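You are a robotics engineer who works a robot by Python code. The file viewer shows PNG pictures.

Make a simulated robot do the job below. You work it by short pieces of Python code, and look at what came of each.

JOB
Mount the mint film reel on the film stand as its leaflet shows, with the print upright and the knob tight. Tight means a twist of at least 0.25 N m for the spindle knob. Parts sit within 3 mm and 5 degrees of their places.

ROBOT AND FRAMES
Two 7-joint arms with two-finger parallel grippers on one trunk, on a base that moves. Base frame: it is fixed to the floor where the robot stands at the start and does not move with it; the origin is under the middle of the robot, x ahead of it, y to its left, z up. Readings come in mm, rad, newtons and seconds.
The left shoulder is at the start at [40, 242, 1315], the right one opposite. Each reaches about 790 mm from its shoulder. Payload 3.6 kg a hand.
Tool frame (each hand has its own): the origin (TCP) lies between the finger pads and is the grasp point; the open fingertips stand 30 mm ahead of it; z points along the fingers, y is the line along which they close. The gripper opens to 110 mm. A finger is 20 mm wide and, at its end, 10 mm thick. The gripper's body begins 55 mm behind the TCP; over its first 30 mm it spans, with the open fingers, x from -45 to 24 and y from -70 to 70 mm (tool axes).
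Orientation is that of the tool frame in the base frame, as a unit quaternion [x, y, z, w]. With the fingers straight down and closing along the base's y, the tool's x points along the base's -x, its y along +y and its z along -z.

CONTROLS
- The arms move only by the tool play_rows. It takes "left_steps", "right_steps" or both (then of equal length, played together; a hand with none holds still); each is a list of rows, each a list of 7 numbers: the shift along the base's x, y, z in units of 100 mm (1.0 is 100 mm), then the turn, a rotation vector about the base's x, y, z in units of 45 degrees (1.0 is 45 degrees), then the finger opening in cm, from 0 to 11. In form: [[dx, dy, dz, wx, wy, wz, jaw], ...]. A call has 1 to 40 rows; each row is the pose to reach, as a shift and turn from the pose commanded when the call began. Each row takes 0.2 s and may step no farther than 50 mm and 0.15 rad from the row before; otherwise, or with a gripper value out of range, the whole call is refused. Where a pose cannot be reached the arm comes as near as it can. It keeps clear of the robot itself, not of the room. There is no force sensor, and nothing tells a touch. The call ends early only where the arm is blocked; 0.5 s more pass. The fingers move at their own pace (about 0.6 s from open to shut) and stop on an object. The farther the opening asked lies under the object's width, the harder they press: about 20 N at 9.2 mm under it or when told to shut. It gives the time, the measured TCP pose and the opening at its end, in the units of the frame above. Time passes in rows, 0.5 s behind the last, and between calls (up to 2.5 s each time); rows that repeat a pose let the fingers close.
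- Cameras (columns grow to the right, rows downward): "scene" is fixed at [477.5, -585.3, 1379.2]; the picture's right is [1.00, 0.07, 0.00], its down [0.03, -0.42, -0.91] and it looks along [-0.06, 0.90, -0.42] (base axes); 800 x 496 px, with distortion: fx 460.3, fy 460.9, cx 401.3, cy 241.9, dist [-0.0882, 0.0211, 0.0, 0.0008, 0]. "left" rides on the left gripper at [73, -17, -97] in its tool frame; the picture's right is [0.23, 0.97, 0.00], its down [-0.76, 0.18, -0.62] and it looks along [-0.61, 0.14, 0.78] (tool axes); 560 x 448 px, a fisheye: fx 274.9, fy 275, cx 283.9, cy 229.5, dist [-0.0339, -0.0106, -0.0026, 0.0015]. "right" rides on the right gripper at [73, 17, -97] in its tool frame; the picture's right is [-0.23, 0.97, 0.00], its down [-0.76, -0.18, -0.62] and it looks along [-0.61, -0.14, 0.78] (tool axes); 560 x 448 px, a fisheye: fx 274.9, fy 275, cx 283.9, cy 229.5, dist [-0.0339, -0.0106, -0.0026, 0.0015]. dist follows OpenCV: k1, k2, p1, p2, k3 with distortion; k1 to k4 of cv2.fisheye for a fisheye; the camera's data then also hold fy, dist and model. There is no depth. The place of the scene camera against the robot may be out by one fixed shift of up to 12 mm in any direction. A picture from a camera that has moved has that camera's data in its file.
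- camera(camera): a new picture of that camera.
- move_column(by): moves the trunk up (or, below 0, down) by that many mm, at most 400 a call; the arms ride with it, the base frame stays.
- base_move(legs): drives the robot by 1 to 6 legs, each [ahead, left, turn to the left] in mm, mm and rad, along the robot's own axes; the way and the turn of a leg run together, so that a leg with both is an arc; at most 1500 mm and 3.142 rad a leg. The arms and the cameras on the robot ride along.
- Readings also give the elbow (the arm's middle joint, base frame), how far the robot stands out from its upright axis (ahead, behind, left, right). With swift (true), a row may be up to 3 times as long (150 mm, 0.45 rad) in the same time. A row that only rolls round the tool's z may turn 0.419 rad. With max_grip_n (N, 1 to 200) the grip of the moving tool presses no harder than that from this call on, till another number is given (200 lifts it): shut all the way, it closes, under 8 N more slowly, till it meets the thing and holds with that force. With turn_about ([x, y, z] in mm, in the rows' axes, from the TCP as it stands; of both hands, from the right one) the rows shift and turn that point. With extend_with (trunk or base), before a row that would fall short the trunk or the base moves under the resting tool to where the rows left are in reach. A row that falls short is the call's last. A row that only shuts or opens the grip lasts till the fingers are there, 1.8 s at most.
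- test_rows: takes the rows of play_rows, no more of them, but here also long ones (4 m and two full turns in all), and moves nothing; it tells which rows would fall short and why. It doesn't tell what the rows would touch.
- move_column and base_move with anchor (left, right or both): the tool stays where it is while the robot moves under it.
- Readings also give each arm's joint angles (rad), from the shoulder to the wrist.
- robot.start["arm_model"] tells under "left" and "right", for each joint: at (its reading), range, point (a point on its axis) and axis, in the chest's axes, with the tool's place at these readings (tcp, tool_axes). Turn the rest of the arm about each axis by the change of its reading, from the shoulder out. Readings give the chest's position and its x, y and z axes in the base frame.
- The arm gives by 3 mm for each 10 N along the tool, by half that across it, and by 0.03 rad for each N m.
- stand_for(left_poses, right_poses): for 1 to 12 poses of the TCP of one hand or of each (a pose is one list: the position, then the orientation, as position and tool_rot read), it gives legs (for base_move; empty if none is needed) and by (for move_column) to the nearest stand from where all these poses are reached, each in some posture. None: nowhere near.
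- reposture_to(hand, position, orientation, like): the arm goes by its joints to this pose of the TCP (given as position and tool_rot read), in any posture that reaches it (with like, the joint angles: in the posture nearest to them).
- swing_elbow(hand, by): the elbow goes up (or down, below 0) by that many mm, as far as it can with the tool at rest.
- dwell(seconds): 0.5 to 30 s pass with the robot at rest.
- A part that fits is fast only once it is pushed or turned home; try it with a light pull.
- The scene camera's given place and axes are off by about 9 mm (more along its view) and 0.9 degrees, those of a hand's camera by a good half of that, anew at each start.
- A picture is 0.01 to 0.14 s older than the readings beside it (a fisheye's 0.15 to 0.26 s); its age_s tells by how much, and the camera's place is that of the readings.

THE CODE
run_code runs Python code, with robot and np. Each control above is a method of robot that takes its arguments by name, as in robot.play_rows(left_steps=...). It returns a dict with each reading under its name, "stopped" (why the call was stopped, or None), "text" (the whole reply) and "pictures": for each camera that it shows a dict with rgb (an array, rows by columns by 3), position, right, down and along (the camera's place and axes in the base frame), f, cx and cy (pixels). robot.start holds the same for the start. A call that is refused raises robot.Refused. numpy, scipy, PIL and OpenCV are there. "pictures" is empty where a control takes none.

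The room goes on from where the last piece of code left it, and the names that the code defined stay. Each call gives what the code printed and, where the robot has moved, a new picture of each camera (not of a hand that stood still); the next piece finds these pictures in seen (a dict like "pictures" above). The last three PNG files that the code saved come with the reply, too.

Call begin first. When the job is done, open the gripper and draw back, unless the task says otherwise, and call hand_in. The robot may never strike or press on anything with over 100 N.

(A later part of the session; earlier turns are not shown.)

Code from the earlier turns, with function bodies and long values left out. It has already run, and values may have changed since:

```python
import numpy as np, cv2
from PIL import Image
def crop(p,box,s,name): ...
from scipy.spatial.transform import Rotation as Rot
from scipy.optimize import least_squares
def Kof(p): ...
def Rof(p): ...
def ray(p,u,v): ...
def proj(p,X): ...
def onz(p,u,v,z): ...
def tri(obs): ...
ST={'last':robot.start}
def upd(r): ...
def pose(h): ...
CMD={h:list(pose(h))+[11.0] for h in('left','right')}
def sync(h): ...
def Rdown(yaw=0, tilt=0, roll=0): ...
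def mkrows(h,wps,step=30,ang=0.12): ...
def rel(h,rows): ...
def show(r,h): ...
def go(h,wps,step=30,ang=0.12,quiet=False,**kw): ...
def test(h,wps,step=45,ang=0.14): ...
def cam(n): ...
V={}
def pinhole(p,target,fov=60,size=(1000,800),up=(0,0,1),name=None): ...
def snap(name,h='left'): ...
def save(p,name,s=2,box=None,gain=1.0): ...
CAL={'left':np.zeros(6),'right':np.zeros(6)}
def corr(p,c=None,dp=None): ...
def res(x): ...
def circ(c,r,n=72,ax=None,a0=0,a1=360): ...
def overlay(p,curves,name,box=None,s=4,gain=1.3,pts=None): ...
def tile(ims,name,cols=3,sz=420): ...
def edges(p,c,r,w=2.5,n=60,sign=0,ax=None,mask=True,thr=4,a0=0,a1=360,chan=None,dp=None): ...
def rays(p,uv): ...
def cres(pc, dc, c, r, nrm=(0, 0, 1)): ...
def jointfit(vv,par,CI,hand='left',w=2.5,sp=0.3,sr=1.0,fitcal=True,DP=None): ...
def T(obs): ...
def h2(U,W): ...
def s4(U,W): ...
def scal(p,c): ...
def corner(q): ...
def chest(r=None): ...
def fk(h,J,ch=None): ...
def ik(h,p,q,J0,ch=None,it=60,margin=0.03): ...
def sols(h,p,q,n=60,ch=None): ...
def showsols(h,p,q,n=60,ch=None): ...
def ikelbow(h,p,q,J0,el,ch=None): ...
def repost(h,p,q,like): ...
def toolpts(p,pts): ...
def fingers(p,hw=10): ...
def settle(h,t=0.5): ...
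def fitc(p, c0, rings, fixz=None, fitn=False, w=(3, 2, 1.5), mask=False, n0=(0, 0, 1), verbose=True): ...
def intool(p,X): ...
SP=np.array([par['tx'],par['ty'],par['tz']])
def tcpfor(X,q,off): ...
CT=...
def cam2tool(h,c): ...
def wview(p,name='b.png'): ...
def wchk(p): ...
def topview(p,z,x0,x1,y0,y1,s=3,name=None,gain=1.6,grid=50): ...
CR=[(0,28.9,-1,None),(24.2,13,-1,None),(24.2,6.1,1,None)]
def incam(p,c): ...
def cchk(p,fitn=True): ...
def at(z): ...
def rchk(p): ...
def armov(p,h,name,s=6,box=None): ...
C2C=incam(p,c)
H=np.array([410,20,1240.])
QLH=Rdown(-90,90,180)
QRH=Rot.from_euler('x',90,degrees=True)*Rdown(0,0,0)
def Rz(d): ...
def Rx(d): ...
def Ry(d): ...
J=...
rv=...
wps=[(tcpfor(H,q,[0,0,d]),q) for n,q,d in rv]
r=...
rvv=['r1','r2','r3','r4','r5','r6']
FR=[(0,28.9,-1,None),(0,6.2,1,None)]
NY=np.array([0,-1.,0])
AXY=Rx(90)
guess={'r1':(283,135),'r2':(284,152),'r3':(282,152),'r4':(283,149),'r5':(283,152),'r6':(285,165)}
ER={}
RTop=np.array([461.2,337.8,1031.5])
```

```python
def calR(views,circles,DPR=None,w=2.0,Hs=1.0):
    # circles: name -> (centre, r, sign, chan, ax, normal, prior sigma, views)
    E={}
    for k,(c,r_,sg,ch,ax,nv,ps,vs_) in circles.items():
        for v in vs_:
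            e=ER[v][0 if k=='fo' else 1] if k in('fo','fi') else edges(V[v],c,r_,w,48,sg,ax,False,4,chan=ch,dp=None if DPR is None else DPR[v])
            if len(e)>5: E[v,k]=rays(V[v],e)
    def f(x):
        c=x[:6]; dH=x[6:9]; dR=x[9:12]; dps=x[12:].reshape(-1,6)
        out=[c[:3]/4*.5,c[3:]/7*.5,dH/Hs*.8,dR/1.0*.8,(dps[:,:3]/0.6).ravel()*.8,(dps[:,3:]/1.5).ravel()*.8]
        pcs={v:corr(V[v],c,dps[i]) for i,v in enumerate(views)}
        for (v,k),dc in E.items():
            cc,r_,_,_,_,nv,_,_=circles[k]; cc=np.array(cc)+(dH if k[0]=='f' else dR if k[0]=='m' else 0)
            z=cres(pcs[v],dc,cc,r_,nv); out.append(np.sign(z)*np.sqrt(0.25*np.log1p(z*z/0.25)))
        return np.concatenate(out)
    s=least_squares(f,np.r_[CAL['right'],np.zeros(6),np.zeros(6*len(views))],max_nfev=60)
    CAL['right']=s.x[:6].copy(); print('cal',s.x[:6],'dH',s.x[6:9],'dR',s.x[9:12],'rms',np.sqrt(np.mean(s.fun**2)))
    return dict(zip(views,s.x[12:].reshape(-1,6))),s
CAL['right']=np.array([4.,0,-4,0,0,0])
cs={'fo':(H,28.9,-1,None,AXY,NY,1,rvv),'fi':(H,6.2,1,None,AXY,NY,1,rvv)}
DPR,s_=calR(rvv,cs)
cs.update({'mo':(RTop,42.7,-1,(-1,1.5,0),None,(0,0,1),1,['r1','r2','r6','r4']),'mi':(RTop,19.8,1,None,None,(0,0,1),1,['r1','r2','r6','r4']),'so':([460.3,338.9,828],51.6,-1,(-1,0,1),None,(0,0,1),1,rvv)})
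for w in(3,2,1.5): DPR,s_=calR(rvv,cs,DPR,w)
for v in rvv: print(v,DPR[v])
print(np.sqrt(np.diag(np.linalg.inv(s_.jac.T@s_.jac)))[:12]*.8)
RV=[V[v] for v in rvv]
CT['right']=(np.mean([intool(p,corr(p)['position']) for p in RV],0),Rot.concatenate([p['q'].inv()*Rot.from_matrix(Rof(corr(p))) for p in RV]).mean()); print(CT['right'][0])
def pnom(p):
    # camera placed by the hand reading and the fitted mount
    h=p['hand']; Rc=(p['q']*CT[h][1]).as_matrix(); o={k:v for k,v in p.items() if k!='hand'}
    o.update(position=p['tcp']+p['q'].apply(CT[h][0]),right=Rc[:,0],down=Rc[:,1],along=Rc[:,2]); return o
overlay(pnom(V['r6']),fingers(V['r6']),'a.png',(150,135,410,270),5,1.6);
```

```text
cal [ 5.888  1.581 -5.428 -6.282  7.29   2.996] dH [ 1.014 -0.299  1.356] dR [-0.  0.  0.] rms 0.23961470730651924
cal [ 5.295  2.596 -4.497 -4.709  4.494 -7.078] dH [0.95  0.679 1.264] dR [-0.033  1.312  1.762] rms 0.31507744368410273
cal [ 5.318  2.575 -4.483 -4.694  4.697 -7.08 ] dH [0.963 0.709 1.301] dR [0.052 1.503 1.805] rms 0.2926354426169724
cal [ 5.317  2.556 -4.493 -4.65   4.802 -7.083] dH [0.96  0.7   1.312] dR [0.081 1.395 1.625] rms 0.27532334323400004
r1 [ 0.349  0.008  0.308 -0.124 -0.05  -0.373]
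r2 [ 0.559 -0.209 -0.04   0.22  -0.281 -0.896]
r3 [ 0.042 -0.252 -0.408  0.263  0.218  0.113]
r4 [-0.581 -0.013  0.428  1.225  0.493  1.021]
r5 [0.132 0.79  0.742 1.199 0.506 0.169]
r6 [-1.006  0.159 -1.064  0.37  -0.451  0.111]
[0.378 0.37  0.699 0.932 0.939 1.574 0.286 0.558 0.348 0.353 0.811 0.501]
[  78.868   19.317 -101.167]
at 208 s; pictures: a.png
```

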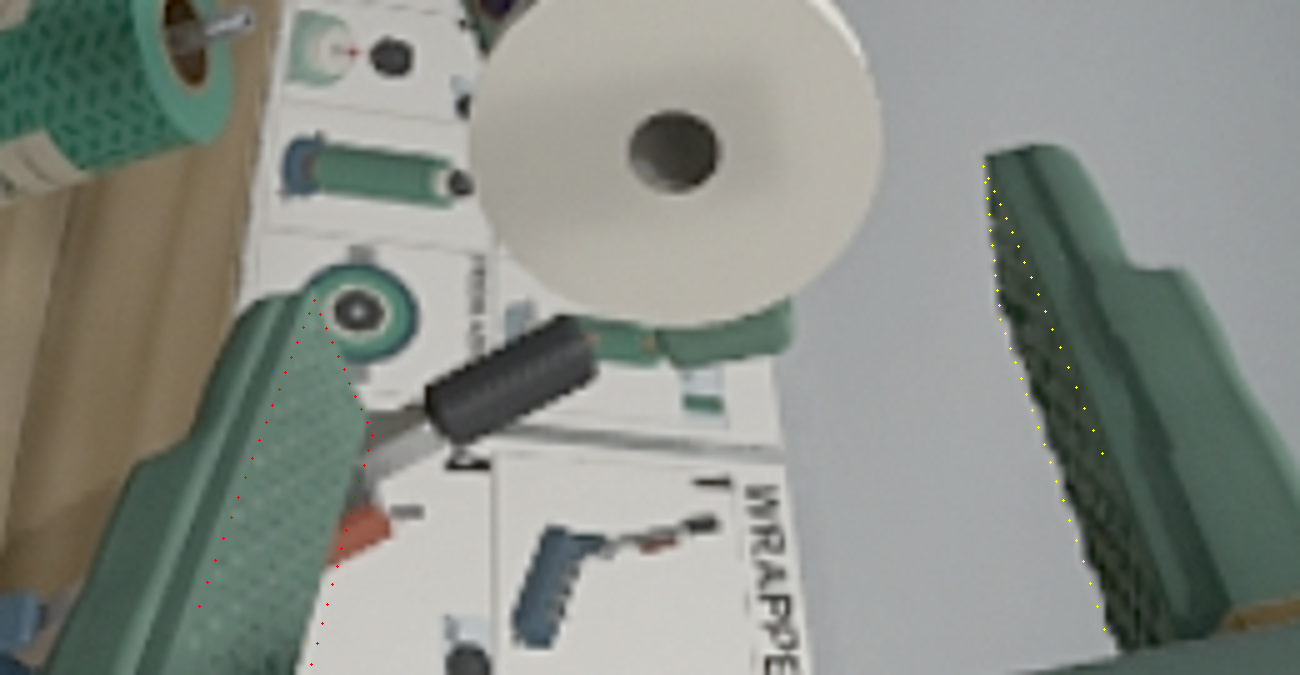

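```python
HH=H+[0.7,0.5,0.9]
go('right',[(tcpfor(HH,QRH,[0,0,40]),QRH)],step=10); settle('right'); p=snap('r7','right')
c,n_,e=fitc(p,HH,FR,n0=NY); ft=cam2tool('right',incam(p,c)); print('face in right tool',ft)
HH2=HH+QRH.apply((ft-[0,0,40])*0.7)
go('right',[(tcpfor(HH2,QRH,[0,0,21.5]),QRH)],step=4); settle('right'); p=snap('r8','right'); pl=snap('l62')
c,n_,e=fitc(p,HH2,FR,n0=NY); ft=cam2tool('right',incam(p,c)); print('face in right tool',ft)
overlay(p,[circ(c,28.9,ax=AXY)],'a.png',(180,120,400,280),5,1.3,e); save(pl,'b.png',5,(180,50,380,260),1.3)
```

```text
right pos [ 409.2  -20.2 1239.6] err [-1.5 -0.7 -1.3] rot err deg [-0.243  0.     0.   ] grip 76.1 J [ 1.286  0.792 -0.949  2.114 -1.08   0.63  -2.402] elbow [287.6, -447.2, 1126.8] stopped None
right pos [ 409.   -20.5 1239.5] err [-1.7 -1.  -1.4] rot err deg [-0.243  0.     0.   ] grip 76.1 J [ 1.286  0.792 -0.949  2.115 -1.08   0.63  -2.4  ] elbow [287.6, -447.2, 1126.8] stopped None
fit [ 410.782   21.258 1241.468] n [ 0. -1.  0.] pts [36, 32] med 0.16
face in right tool [-0.568  0.791 40.784]
right pos [ 410.8   -1.5 1241.4] err [-0.298 -1.049 -0.054] rot err deg [-0.243  0.     0.   ] grip 76.1 J [ 1.328  0.745 -0.997  2.103 -1.126  0.586 -2.337] elbow [299.8, -434.6, 1135.1] stopped None
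right pos [ 411.3   -1.4 1240.9] err [ 0.202 -0.949 -0.554] rot err deg [-0.243  0.     0.   ] grip 76.1 J [ 1.325  0.745 -0.995  2.1   -1.126  0.588 -2.34 ] elbow [299.4, -435.9, 1130.9] stopped None
fit [ 411.294   21.253 1240.426] n [ 0. -1.  0.] pts [31, 32] med 0.13
face in right tool [ 0.443 -0.395 22.346]
at 211 s; pictures: scene, right, a.png, b.png
```

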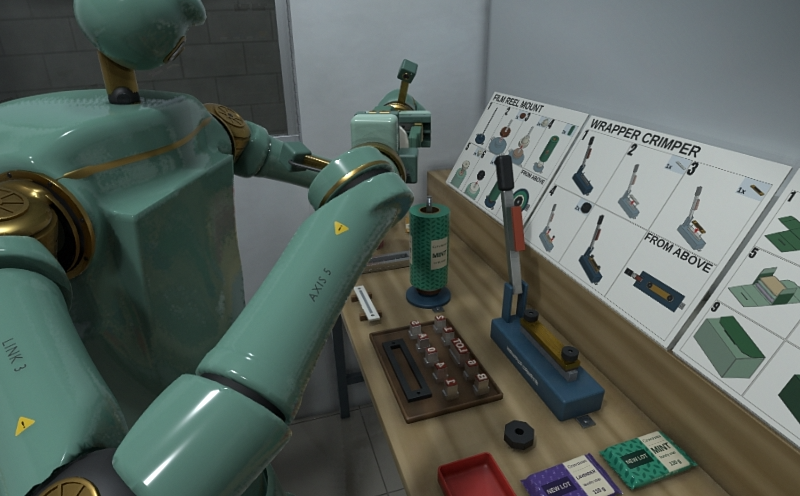

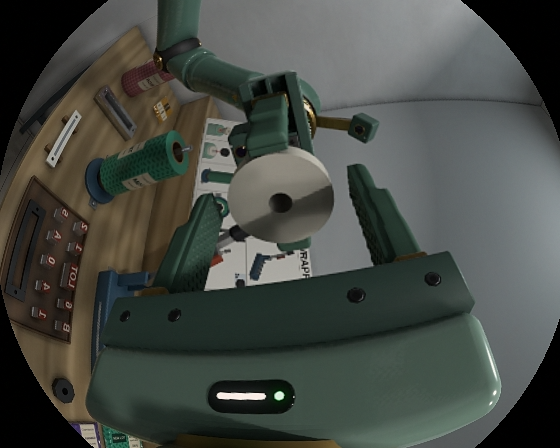

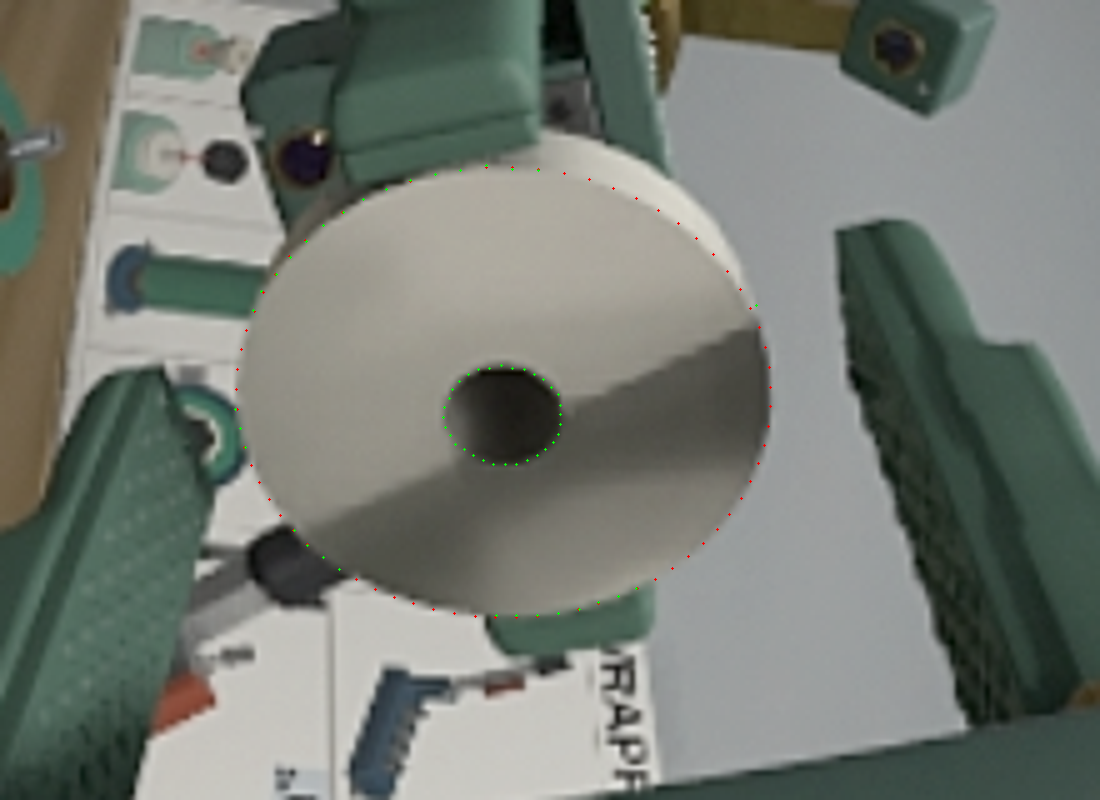

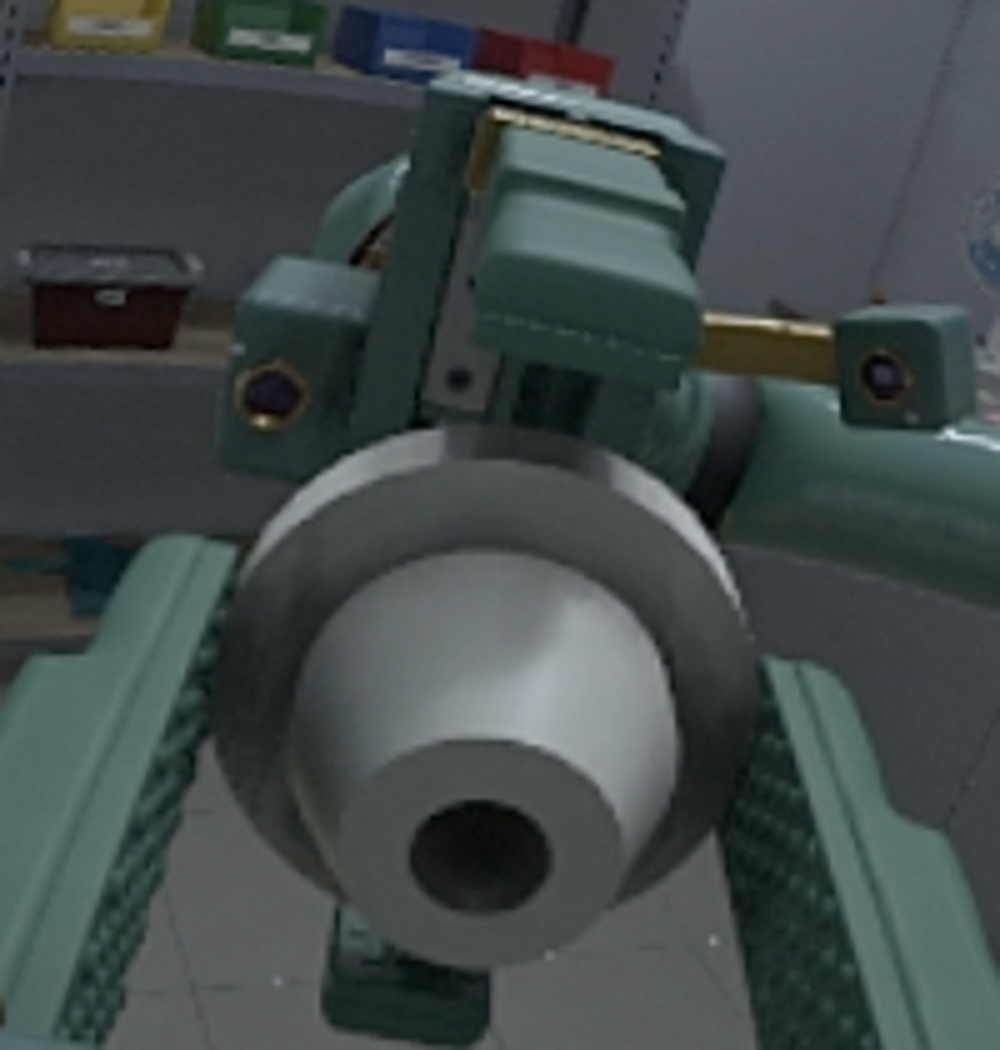

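```python
go('right',[(CMD['right'][0]+[0,1.0,0],QRH,6.3),(None,None,6.3)],quiet=True)
go('right',[(None,None,0)]*3,max_grip_n=20); r=settle('right'); pl=snap('l63'); snap('r9','right')
if 53<r['right_grip_width']<59:
    go('left',[(None,None,6.5),(None,None,7.6),(None,None,7.6)]); settle('left'); pl=snap('l64'); p=snap('r10','right')
    for v in('l62','l63','l64'):
        p_=V[v]; pc=corr(p_); c,n_,e=fitc(p_,pc['position']+Rof(pc)@C2C,CR,fitn=True,n0=(0,1,0)); print(v,cam2tool('left',incam(p_,c)))
    go('left',[(CMD['left'][0]+[0,30,0],QLH)],step=8,quiet=True); go('left',[(CMD['left'][0]+[0,50,0],QLH)],step=20); settle('left'); pl=snap('l65'); p=snap('r11','right')
```

```text
right pos [ 410.1    0.3 1241. ] err [-0.998 -0.249 -0.454] rot err deg [-0.243  0.     0.   ] grip 55.8 J [ 1.326  0.742 -0.998  2.1   -1.129  0.585 -2.335] elbow [300.8, -436.1, 1130.2] stopped None
right pos [ 410.1    0.3 1240.8] err [-0.998 -0.249 -0.654] rot err deg [-0.243  0.162 -0.   ] grip 55.8 J [ 1.326  0.742 -0.998  2.101 -1.129  0.585 -2.335] elbow [300.8, -436.1, 1130.2] stopped None
left pos [ 410.2   48.9 1241.8] err [ 0.4 -2.1  1.1] rot err deg [0.057 0.057 0.057] grip 75.7 J [ 1.002  0.667 -0.543  2.117 -1.395  0.979 -0.773] elbow [276.4, 421.5, 1063.9] stopped None
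left pos [ 410.2   48.9 1241.8] err [ 0.4 -2.1  1.1] rot err deg [0.172 0.172 0.057] grip 75.7 J [ 1.002  0.667 -0.543  2.117 -1.395  0.979 -0.773] elbow [276.4, 421.5, 1063.9] stopped None
fit [ 410.732   28.201 1241.306] n [-0.013  1.     0.023] pts [14, 26, 32] med 0.32
l62 [-0.762 -0.33  20.578]
fit [ 410.658   28.723 1242.068] n [-0.008  1.     0.004] pts [17, 29, 32] med 0.36
l63 [ 0.141 -0.347 19.993]
fit [ 410.594   30.    1242.895] n [ 0.003  1.    -0.003] pts [16, 27, 32] med 0.3
l64 [ 0.75   0.05  18.722]
left pos [ 410.   130.8 1241. ] err [ 0.2 -0.2  0.3] rot err deg [-0.     0.115  0.115] grip 75.7 J [ 0.866  0.829 -0.335  2.086 -1.194  1.15  -0.997] elbow [233.3, 464.0, 1061.6] stopped None
left pos [ 410.   130.4 1241.1] err [ 0.2 -0.6  0.4] rot err deg [0.057 0.057 0.057] grip 75.7 J [ 0.866  0.827 -0.335  2.086 -1.194  1.15  -0.997] elbow [233.3, 464.0, 1061.6] stopped None
at 218 s; pictures: scene, right, left
```

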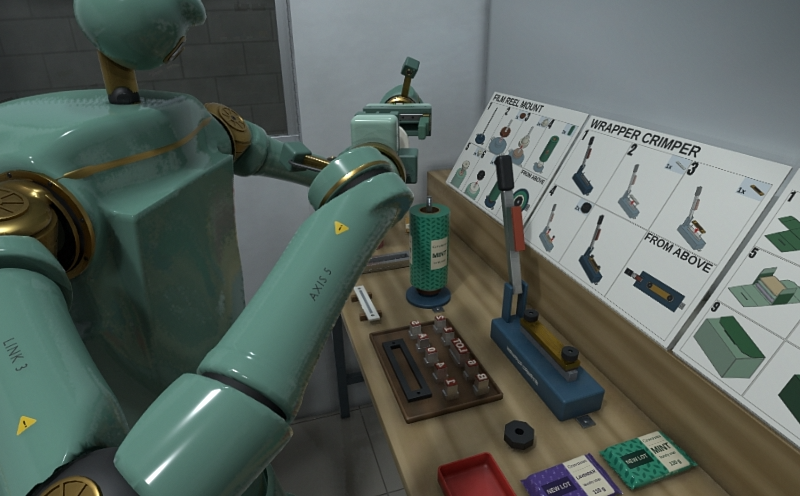

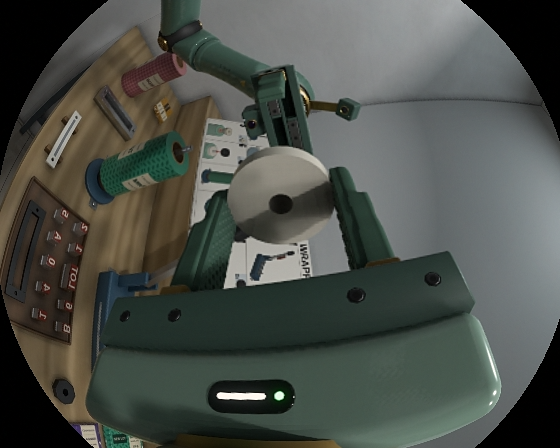

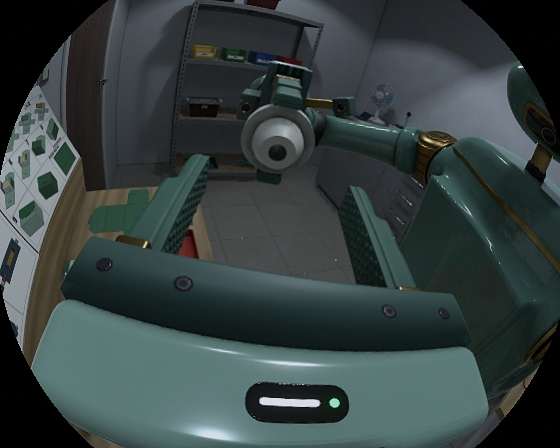

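```python
p=V['r11']; c,n_,e=fitc(p,HH2,FR,n0=NY); K2C=incam(p,c); K2T=cam2tool('right',K2C); print('face in right tool',K2T)
p=V['l65']; c2,n2,e=fitc(p,c+[0,10,0],CR,fitn=True,n0=(0,1,0)); print('by left cam',intool(V['r11'],c2),V['r11']['q'].inv().apply(n2))
r=upd(robot.base_move(legs=[[40,50,0],[0,0,0.471]])); print(r['text']); sync('left'); sync('right')
```

```text
fit [ 410.539   21.069 1240.606] n [ 0. -1.  0.] pts [38, 32] med 0.2
face in right tool [ 0.454 -0.197 21.15 ]
fit [ 411.231   30.209 1241.578] n [-0.008  1.     0.   ] pts [58, 26, 32] med 0.22
by left cam [-0.53   0.106 30.009] [0.008 0.004 1.   ]
clock: 220.7
left_position: [347.9, 348.9, 1241.5]
left_tool_rot: [0.603, -0.371, 0.601, 0.371]
left_grip_width: 75.7
left_joint angles: [0.866, 0.827, -0.335, 2.086, -1.194, 1.15, -0.997]
left_elbow: [38.2, 570.2, 1063.2]
right_position: [406.8, 234.0, 1242.3]
right_tool_rot: [-0.162, 0.689, 0.687, -0.164]
right_grip_width: 55.8
right_joint angles: [1.328, 0.74, -1.0, 2.1, -1.129, 0.585, -2.334]
right_elbow: [501.8, -204.9, 1132.6]
trunk travel left (down, up): [-322.0, 441.0]
robot x, y, heading: [40.8, 48.4, 0.459]
stands out: [470.0, 317.0, 543.0, 508.0]
chest position: [81.3, 71.1, 1208.9]
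chest axes: [[0.8864, 0.4446, -0.129], [-0.4483, 0.8939, 0.0004], [0.1155, 0.0575, 0.9916]]
at 221 s; pictures: scene, right, left
```

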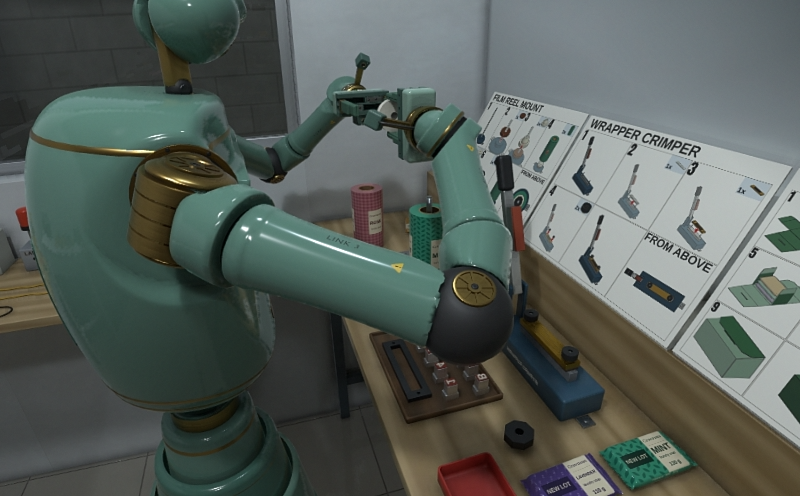

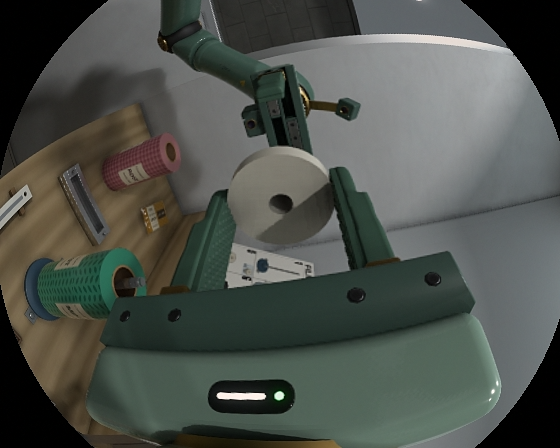

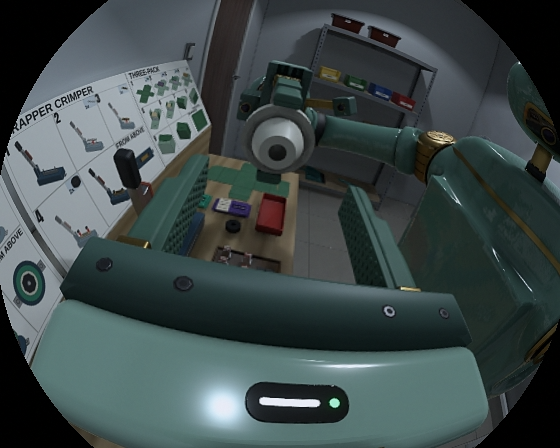

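```python
def campose(h,campos,q): return np.array(campos,float)-q.apply(CT[h][0])
def obs(az,dist,z,tilt=68):
    a=np.radians(az); q=Rdown(az-180,tilt,0)
    return campose('left',[SP[0]+dist*np.cos(a),SP[1]+dist*np.sin(a),z],q),q
po,qo=obs(135,265,1085); print(po)
wl=[((330,430,1240),Rdown(-55,85,200),11),((340,450,1230),Rdown(-50,75,280)),((350,455,1200),Rdown(-45,70,360)),(po,qo)]
J=np.array(ST['last']['left_joint angles'])
for w in wl:
    J,ok=ik('left',np.array(w[0],float),w[1],J); print(J.round(2),ok,fk('left',J)[2][3].round())
r=test('left',wl)
```

```text
[ 368.976  450.875 1113.012]
[ 0.77  0.98 -0.16  2.   -1.19  1.29 -1.43] True [ -10.  583. 1082.]
[ 0.85  0.97 -0.16  1.97 -1.44  1.45 -2.74] True [   3.  586. 1091.]
[ 0.81  0.98 -0.18  2.   -1.57  1.42 -2.97] False [  -4.  585. 1086.]
[ 0.66  0.98 -0.3   1.98 -1.57  1.26 -2.97] False [ -20.  575. 1065.]
left hand would fall short: row 16, 17, 18, 19, 20, 21, 22, 23, 24, 25 (row 16: joint 7 at its end (1 is at the shoulder); short by 3.0 mm and 0.14 rad; another posture of the arm reaches the last pose; with extend_with the robot looks for a place from which the rows are in reach)
at 221 s; pictures: scene
```

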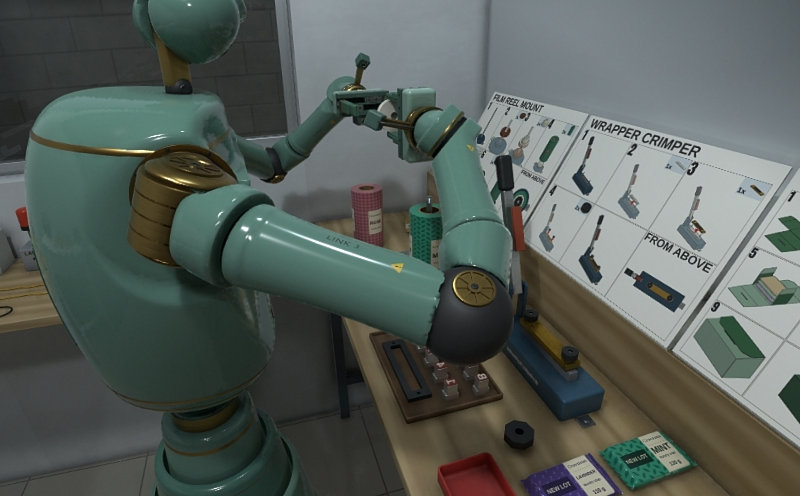

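```python
wl=[((330,430,1240),Rdown(-55,85,160),11),((340,450,1230),Rdown(-50,75,80)),((350,455,1200),Rdown(-45,70,0)),(po,qo)]
r=test('left',wl)
if 'every row' in r['text']:
    go('left',wl,step=20); settle('left'); p=snap('l66')
    overlay(p,[circ(RTop,42.7),circ(RTop,19.8),circ(SP,4.9,12),circ([460.3,338.9,828],51.6)],'a.png',s=5)
```

```text
left hand would fall short: row 25, 26, 27 (row 25: joint 7 at its end (1 is at the shoulder); short by 1.0 mm and 1.361 rad; another posture of the arm reaches the last pose; with extend_with the robot looks for a place from which the rows are in reach)
at 221 s; pictures: scene
```

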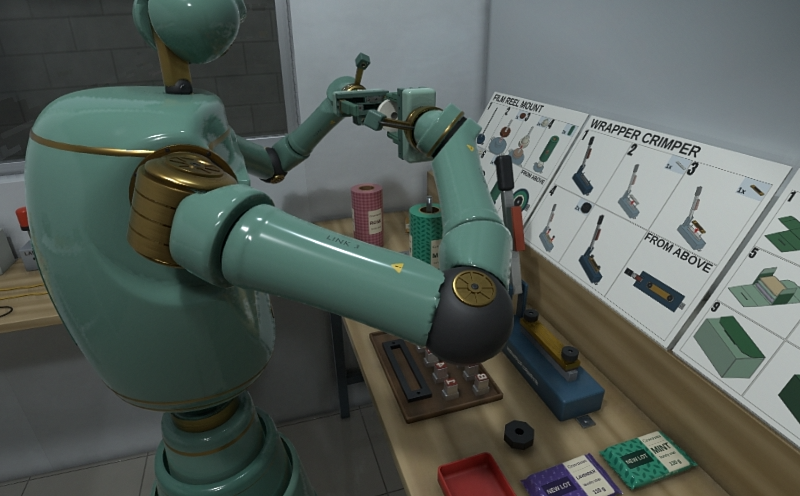

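```python
def rel(h,rows):
    p0,q0,_=CMD[h]; out=[]; prev=np.zeros(3)
    for p,q,j in rows:
        rv=(q*q0.inv()).as_rotvec(); a=np.linalg.norm(rv)
        if a>1e-6:
            cands=[rv/a*(a+2*np.pi*k) for k in(-1,0,1)]; rv=min(cands,key=lambda c:np.linalg.norm(c-prev))
        prev=rv; out.append(list(map(float,list((p-p0)/100)+list(rv/(np.pi/4))+[j])))
    return out
r=test('left',wl)
if 'every row' in r['text']:
    go('left',wl[:2],step=20); go('left',wl[2:],step=20); settle('left'); p=snap('l66')
    overlay(p,[circ(RTop,42.7),circ(RTop,19.8),circ(SP,4.9,12),circ([460.3,338.9,828],51.6)],'a.png',s=5)
```

```text
every row is in reach
left pos [ 340.4  451.9 1230.1] err [0.4 1.9 0.1] rot err deg [-0.119  0.004 -0.228] grip 109.9 J [ 1.045  1.213 -0.529  1.957 -1.093  1.187  0.648] elbow [-39.2, 603.3, 1151.3] stopped None
left pos [ 370.   451.5 1111.5] err [ 1.024  0.625 -1.512] rot err deg [ 0.013 -0.178 -0.361] grip 109.9 J [ 1.005  1.229 -0.82   1.974 -1.162  0.939  1.997] elbow [-39.3, 601.6, 1141.2] stopped None
left pos [ 370.   451.5 1111.7] err [ 1.024  0.625 -1.312] rot err deg [-0.081 -0.069 -0.149] grip 109.9 J [ 1.007  1.23  -0.82   1.976 -1.162  0.939  1.998] elbow [-39.3, 601.6, 1141.2] stopped None
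at 229 s; pictures: scene, left, a.png
```

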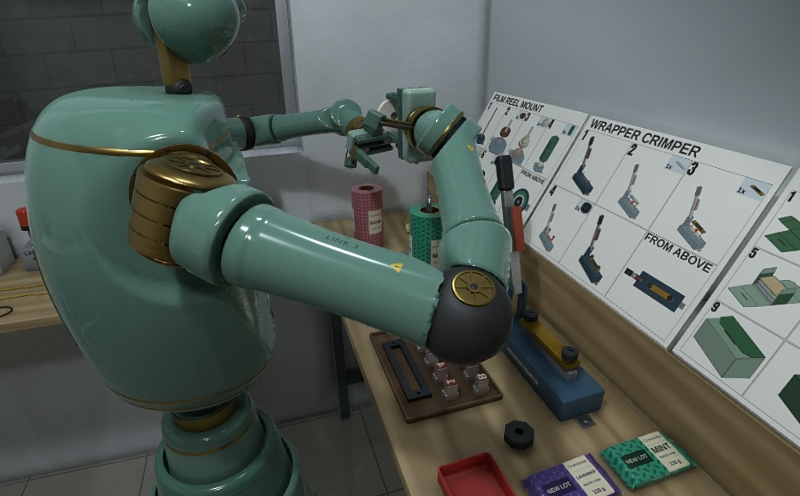

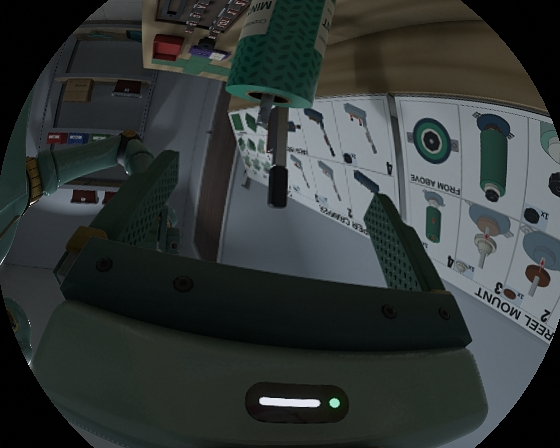

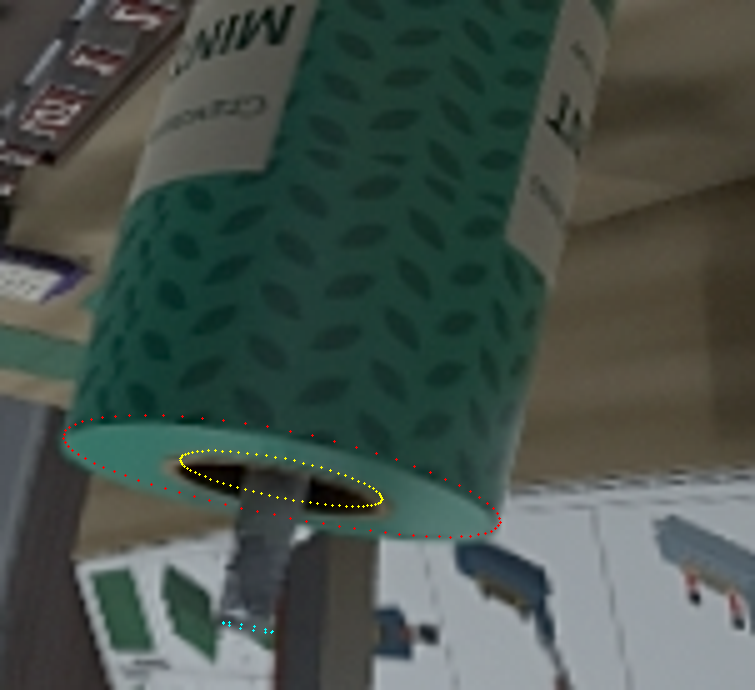

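```python
QK=Rdown(26,0,0); A26=np.array([np.cos(np.radians(26)),np.sin(np.radians(26)),0])
K2tip=K2T+[0,0,34.2]
wr=[((425,270,1230),Rz(26)*Rx(45)*Rdown(0,0,0)),(tcpfor(SP+[0,0,75],QK,K2tip),QK)]
w2=[(tcpfor(SP+[0,0,20]+A26*35,QK,K2tip),QK)]
r=test('right',wr+w2+[(tcpfor(SP+[0,0,20],QK,K2tip),QK),(tcpfor([SP[0],SP[1],1008],QK,K2tip),QK)])
if 'every row' in r['text']:
    go('right',wr,step=20,ang=0.1); settle('right'); p=snap('r12','right'); snap('l67')
```

```text
every row is in reach
right pos [ 461.   337.7 1193.3] err [ 0.311 -1.674  0.784] rot err deg [-0.    -0.     0.015] grip 55.8 J [ 2.232 -0.176 -1.874  0.892 -1.573  1.979 -2.78 ] elbow [411.2, 56.0, 1349.7] stopped None
right pos [ 459.8  339.  1192.2] err [-0.889 -0.374 -0.316] rot err deg [-0.    -0.     0.015] grip 55.8 J [ 2.231 -0.178 -1.874  0.892 -1.573  1.977 -2.779] elbow [406.4, 57.1, 1350.7] stopped None
at 233 s; pictures: scene, right
```

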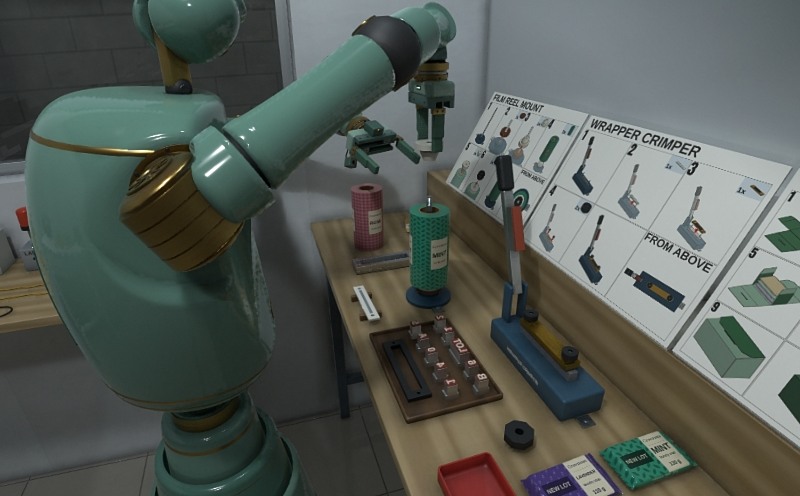

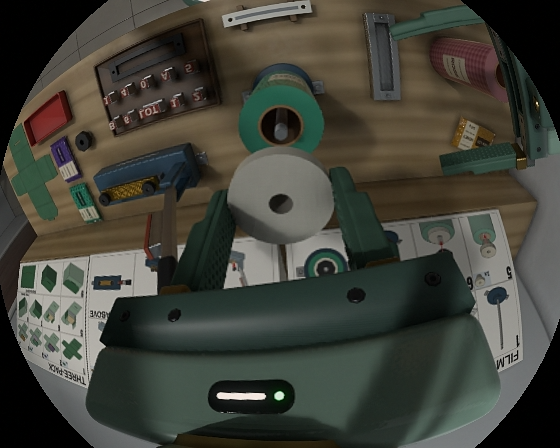

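```python
go('right',w2,step=12); settle('right'); snap('r13','right')
ims=[]
for v in('r12','r13'):
    p=V[v]; c,_,e=fitc(p,SP,[(0,4.9,-1,None)],fixz=SP[2],w=(4,2.5,1.5)); c2,_,e2=fitc(p,RTop,[(0,42.7,-1,(-1,1.5,0),110,300),(0,19.8,1,None)],fixz=1032.3)
    cc=incam(p,c); print(v,'tip by camera pose',c,'by hand reading',p['tcp']+p['q'].apply(cam2tool('right',cc)))
    ims.append(overlay(p,[circ(c,4.9,16),circ(c2,19.8),circ(c2,42.7)],None,s=7,gain=1.5,pts=e))
print('cmd',wr[1][0],w2[0][0])
tile(ims,'a.png',2,650)
```

```text
right pos [ 493.   354.2 1137.6] err [ 0.854 -0.517  0.084] rot err deg [-0.026  0.112  0.015] grip 55.8 J [ 2.094 -0.236 -1.929  0.744 -1.6    1.911 -2.841] elbow [410.2, 79.7, 1311.5] stopped None
right pos [ 493.2  353.8 1137.6] err [ 1.054 -0.917  0.084] rot err deg [-0.026  0.112  0.015] grip 55.8 J [ 2.094 -0.234 -1.929  0.745 -1.6    1.911 -2.84 ] elbow [414.0, 77.5, 1312.2] stopped None
fit [ 458.343  337.162 1062.166] n [0. 0. 1.] pts [22] med 0.32
fit [ 459.555  337.384 1032.3  ] n [0. 0. 1.] pts [67, 72] med 0.32
r12 tip by camera pose [ 458.343  337.162 1062.166] by hand reading [ 458.617  336.902 1061.864]
fit [ 460.304  337.866 1062.166] n [0. 0. 1.] pts [27] med 0.2
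fit [ 461.625  337.837 1032.3  ] n [0. 0. 1.] pts [63, 72] med 0.4
r13 tip by camera pose [ 460.304  337.866 1062.166] by hand reading [ 460.022  336.888 1061.833]
cmd [ 460.689  339.374 1192.516] [ 492.146  354.717 1137.516]
at 235 s; pictures: scene, right, a.png
```

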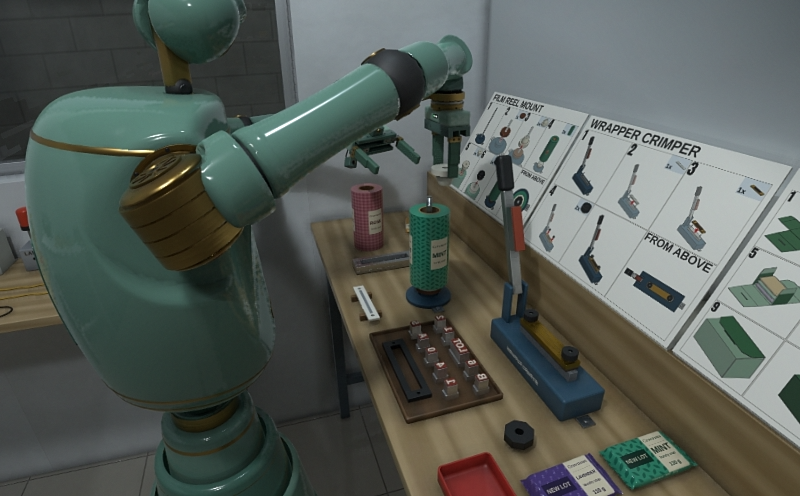

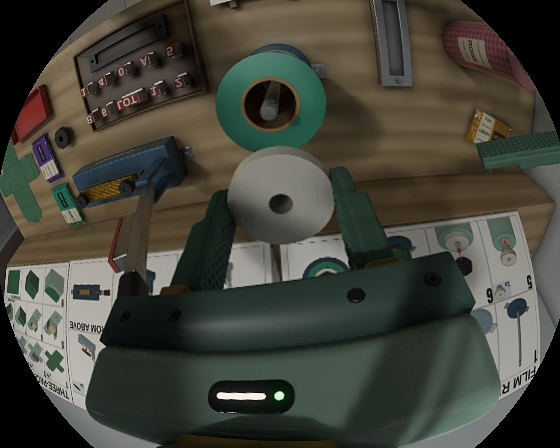

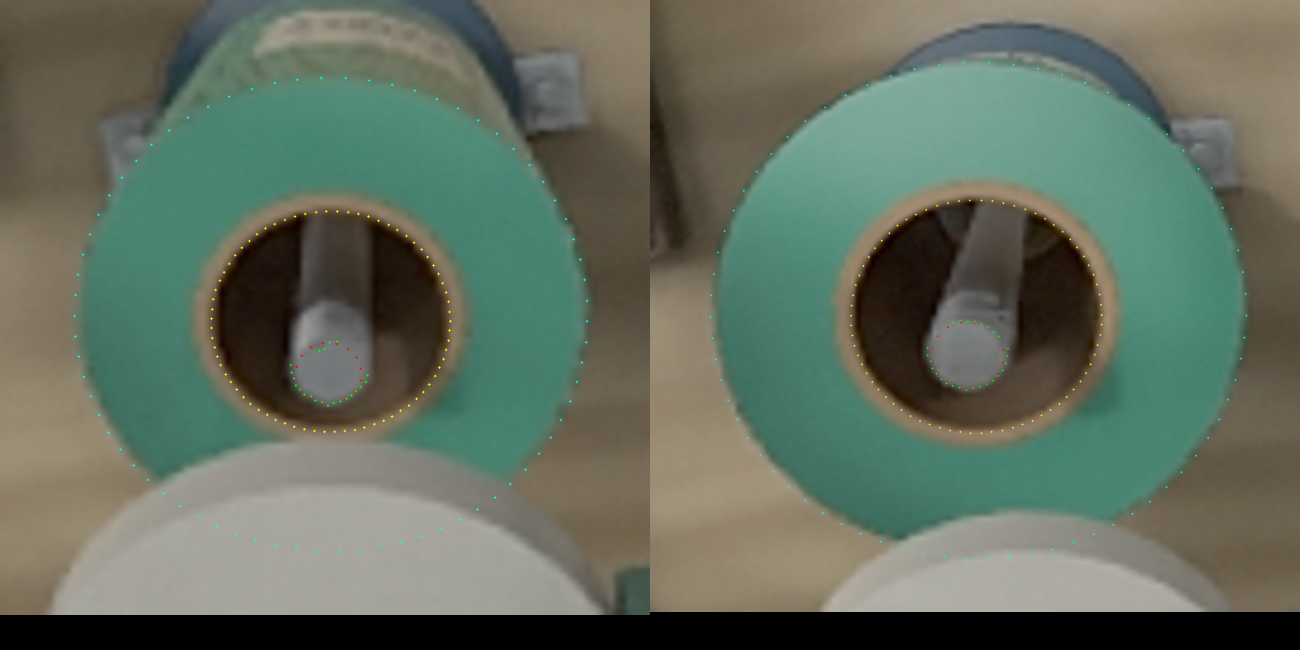

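```python
SR=np.array([459.3,337.6,1062.3]); K2tip=np.array([0.5,-0.1,55.4])
go('right',[(tcpfor(SR+[0,0,20],QK,K2tip),QK)],step=10,quiet=True); go('right',[(tcpfor(SR+[0,0,5],QK,K2tip),QK)],step=4); settle('right'); p=snap('l68'); pr_=snap('r14','right')
def side(p,name,zc=1075,fov=22,gain=1.8,marks=()):
    pc=corr(p); q=dict(pc); q['rgb']=(255*(p['rgb']/255.)**(1/gain)).astype(np.uint8)
    o=pinhole(q,[SP[0],SP[1],zc],fov,(900,900)); im=o['rgb'].copy()
    for m,col in marks:
        for u in proj(o,m): cv2.circle(im,(int(round(u[0])),int(round(u[1]))),1,col,-1)
    if name: Image.fromarray(im).save(name)
    return o,im
side(p,'a.png'); save(cam('scene'),'b.png',12,(400,150,460,230),1.5)
```

```text
right pos [ 459.3  337.2 1120.6] err [-0.406 -0.709 -2.1  ] rot err deg [0.    0.    0.015] grip 55.8 J [ 2.112 -0.12  -1.869  1.063 -1.604  1.796 -2.594] elbow [432.7, 48.6, 1322.8] stopped None
right pos [ 459.4  337.2 1120.6] err [-0.306 -0.709 -2.1  ] rot err deg [-0.026  0.112  0.015] grip 55.8 J [ 2.112 -0.12  -1.869  1.063 -1.604  1.796 -2.594] elbow [432.7, 48.6, 1322.8] stopped None
at 238 s; pictures: scene, right, a.png, b.png
```

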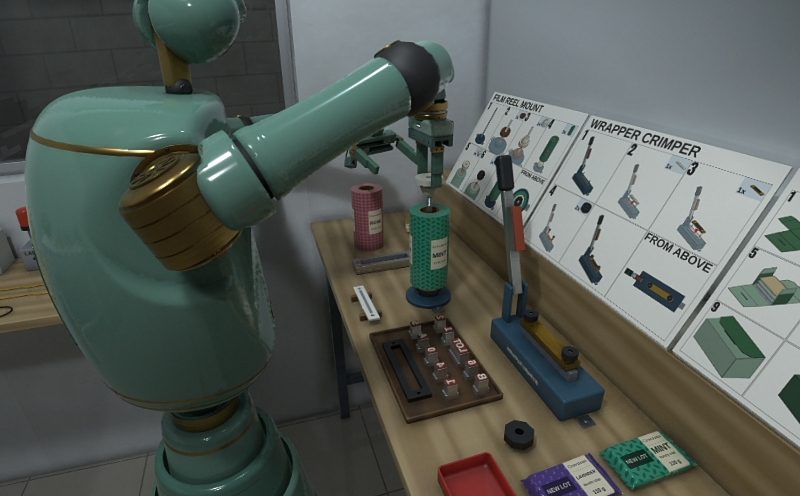

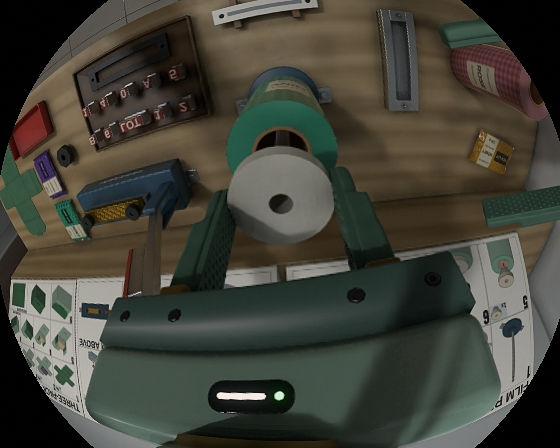

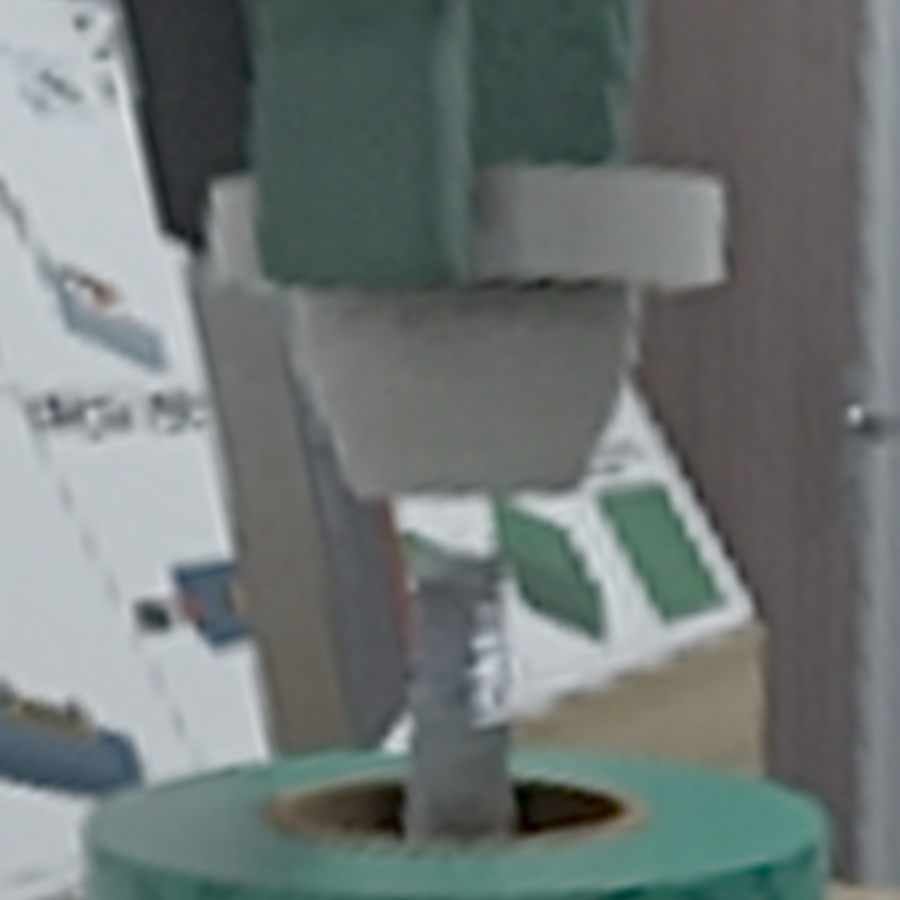

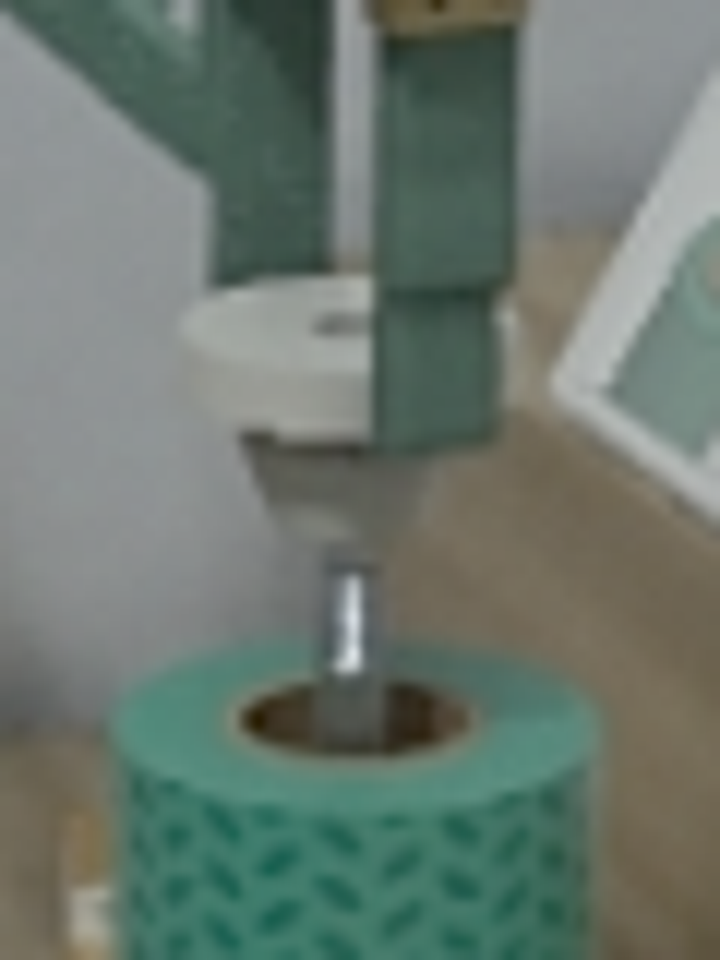

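```python
SR=SR+[0.2,0.7,0]
go('right',[(tcpfor(SR+[0,0,4],QK,K2tip),QK),(None,),(tcpfor(SR+[0,0,-6],QK,K2tip),QK)],step=1); settle('right'); p=snap('l69'); pr_=snap('r15','right')
side(p,'a.png')
def k2chk(p):
    pc=corr(p); c,n_,e=fitc(p,pc['position']+Rof(pc)@K2C,FR); print('shift in cam',incam(p,c)-K2C); return c
k2chk(V['r14']);k2chk(pr_);
```

```text
right pos [ 460.   338.7 1111.7] err [0.094 0.091 0.   ] rot err deg [-0.112 -0.026  0.015] grip 55.8 J [ 2.093 -0.126 -1.876  1.065 -1.611  1.778 -2.581] elbow [434.6, 52.1, 1316.4] stopped None
right pos [ 460.   338.7 1111.7] err [0.094 0.091 0.   ] rot err deg [-0.112 -0.026  0.015] grip 55.8 J [ 2.093 -0.126 -1.876  1.065 -1.611  1.778 -2.581] elbow [434.6, 52.1, 1316.4] stopped None
fit [ 460.848  338.716 1100.705] n [0. 0. 1.] pts [60, 32] med 0.21
shift in cam [ 0.001 -0.073  0.222]
fit [ 460.43   339.602 1089.311] n [0. 0. 1.] pts [63, 32] med 0.2
shift in cam [ 0.006 -0.09   0.313]
at 242 s; pictures: scene, right, a.png
```

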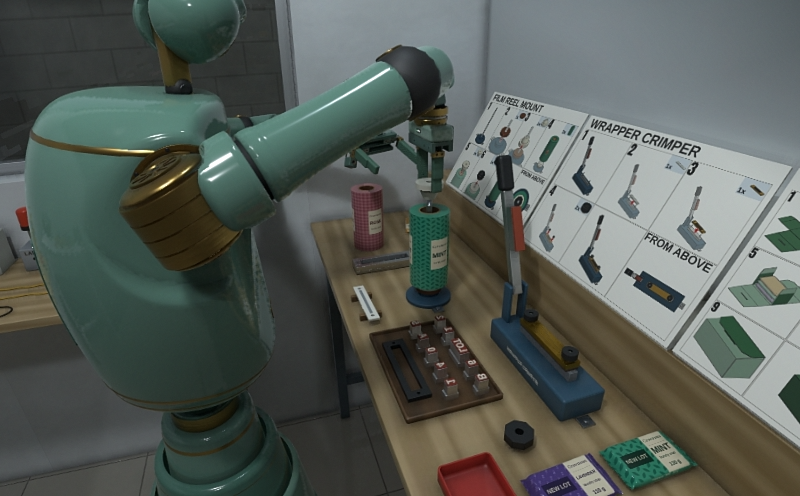

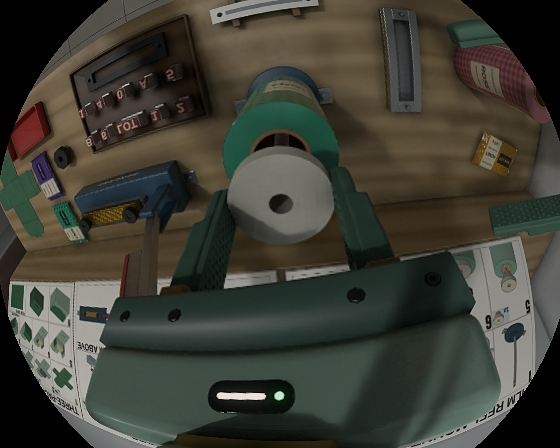

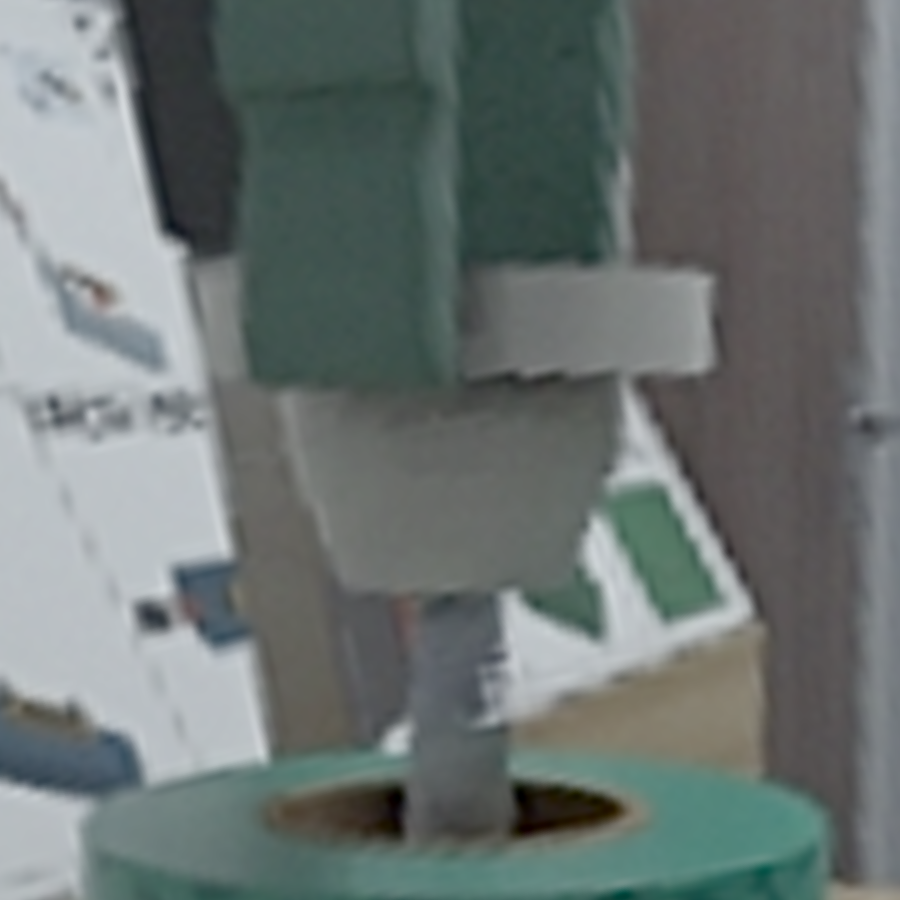

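```python
b=CMD['right'][0].copy()+[-0.1,-0.25,0]
go('right',[(b-[0,0,20],QK)],step=2); k2chk(snap('r16','right'))
go('right',[(b-[0,0,43],QK)],step=2); settle('right'); p=snap('l70'); k2chk(snap('r17','right'))
side(p,'a.png',1055);
```

```text
right pos [ 460.9  337.5 1089.8] err [ 1.094 -0.859 -1.9  ] rot err deg [-0.112 -0.026  0.015] grip 55.8 J [ 2.056 -0.119 -1.883  1.091 -1.623  1.733 -2.543] elbow [439.8, 53.0, 1303.6] stopped None
fit [ 459.459  339.537 1069.575] n [0. 0. 1.] pts [65, 32] med 0.21
shift in cam [ 0.024 -0.071  0.161]
right pos [ 461.  338. 1066.] err [ 1.194 -0.359 -2.7  ] rot err deg [-0.112 -0.026  0.015] grip 55.8 J [ 2.016 -0.113 -1.894  1.114 -1.639  1.688 -2.505] elbow [445.4, 52.4, 1291.7] stopped None
right pos [ 461.  338. 1066.] err [ 1.194 -0.359 -2.7  ] rot err deg [-0.112 -0.026  0.015] grip 55.8 J [ 2.016 -0.113 -1.894  1.114 -1.639  1.688 -2.505] elbow [445.4, 52.4, 1291.7] stopped None
fit [ 461.253  338.84  1046.353] n [0. 0. 1.] pts [62, 13] med 0.15
shift in cam [ 0.056 -0.141  0.259]
at 248 s; pictures: scene, right, a.png
```

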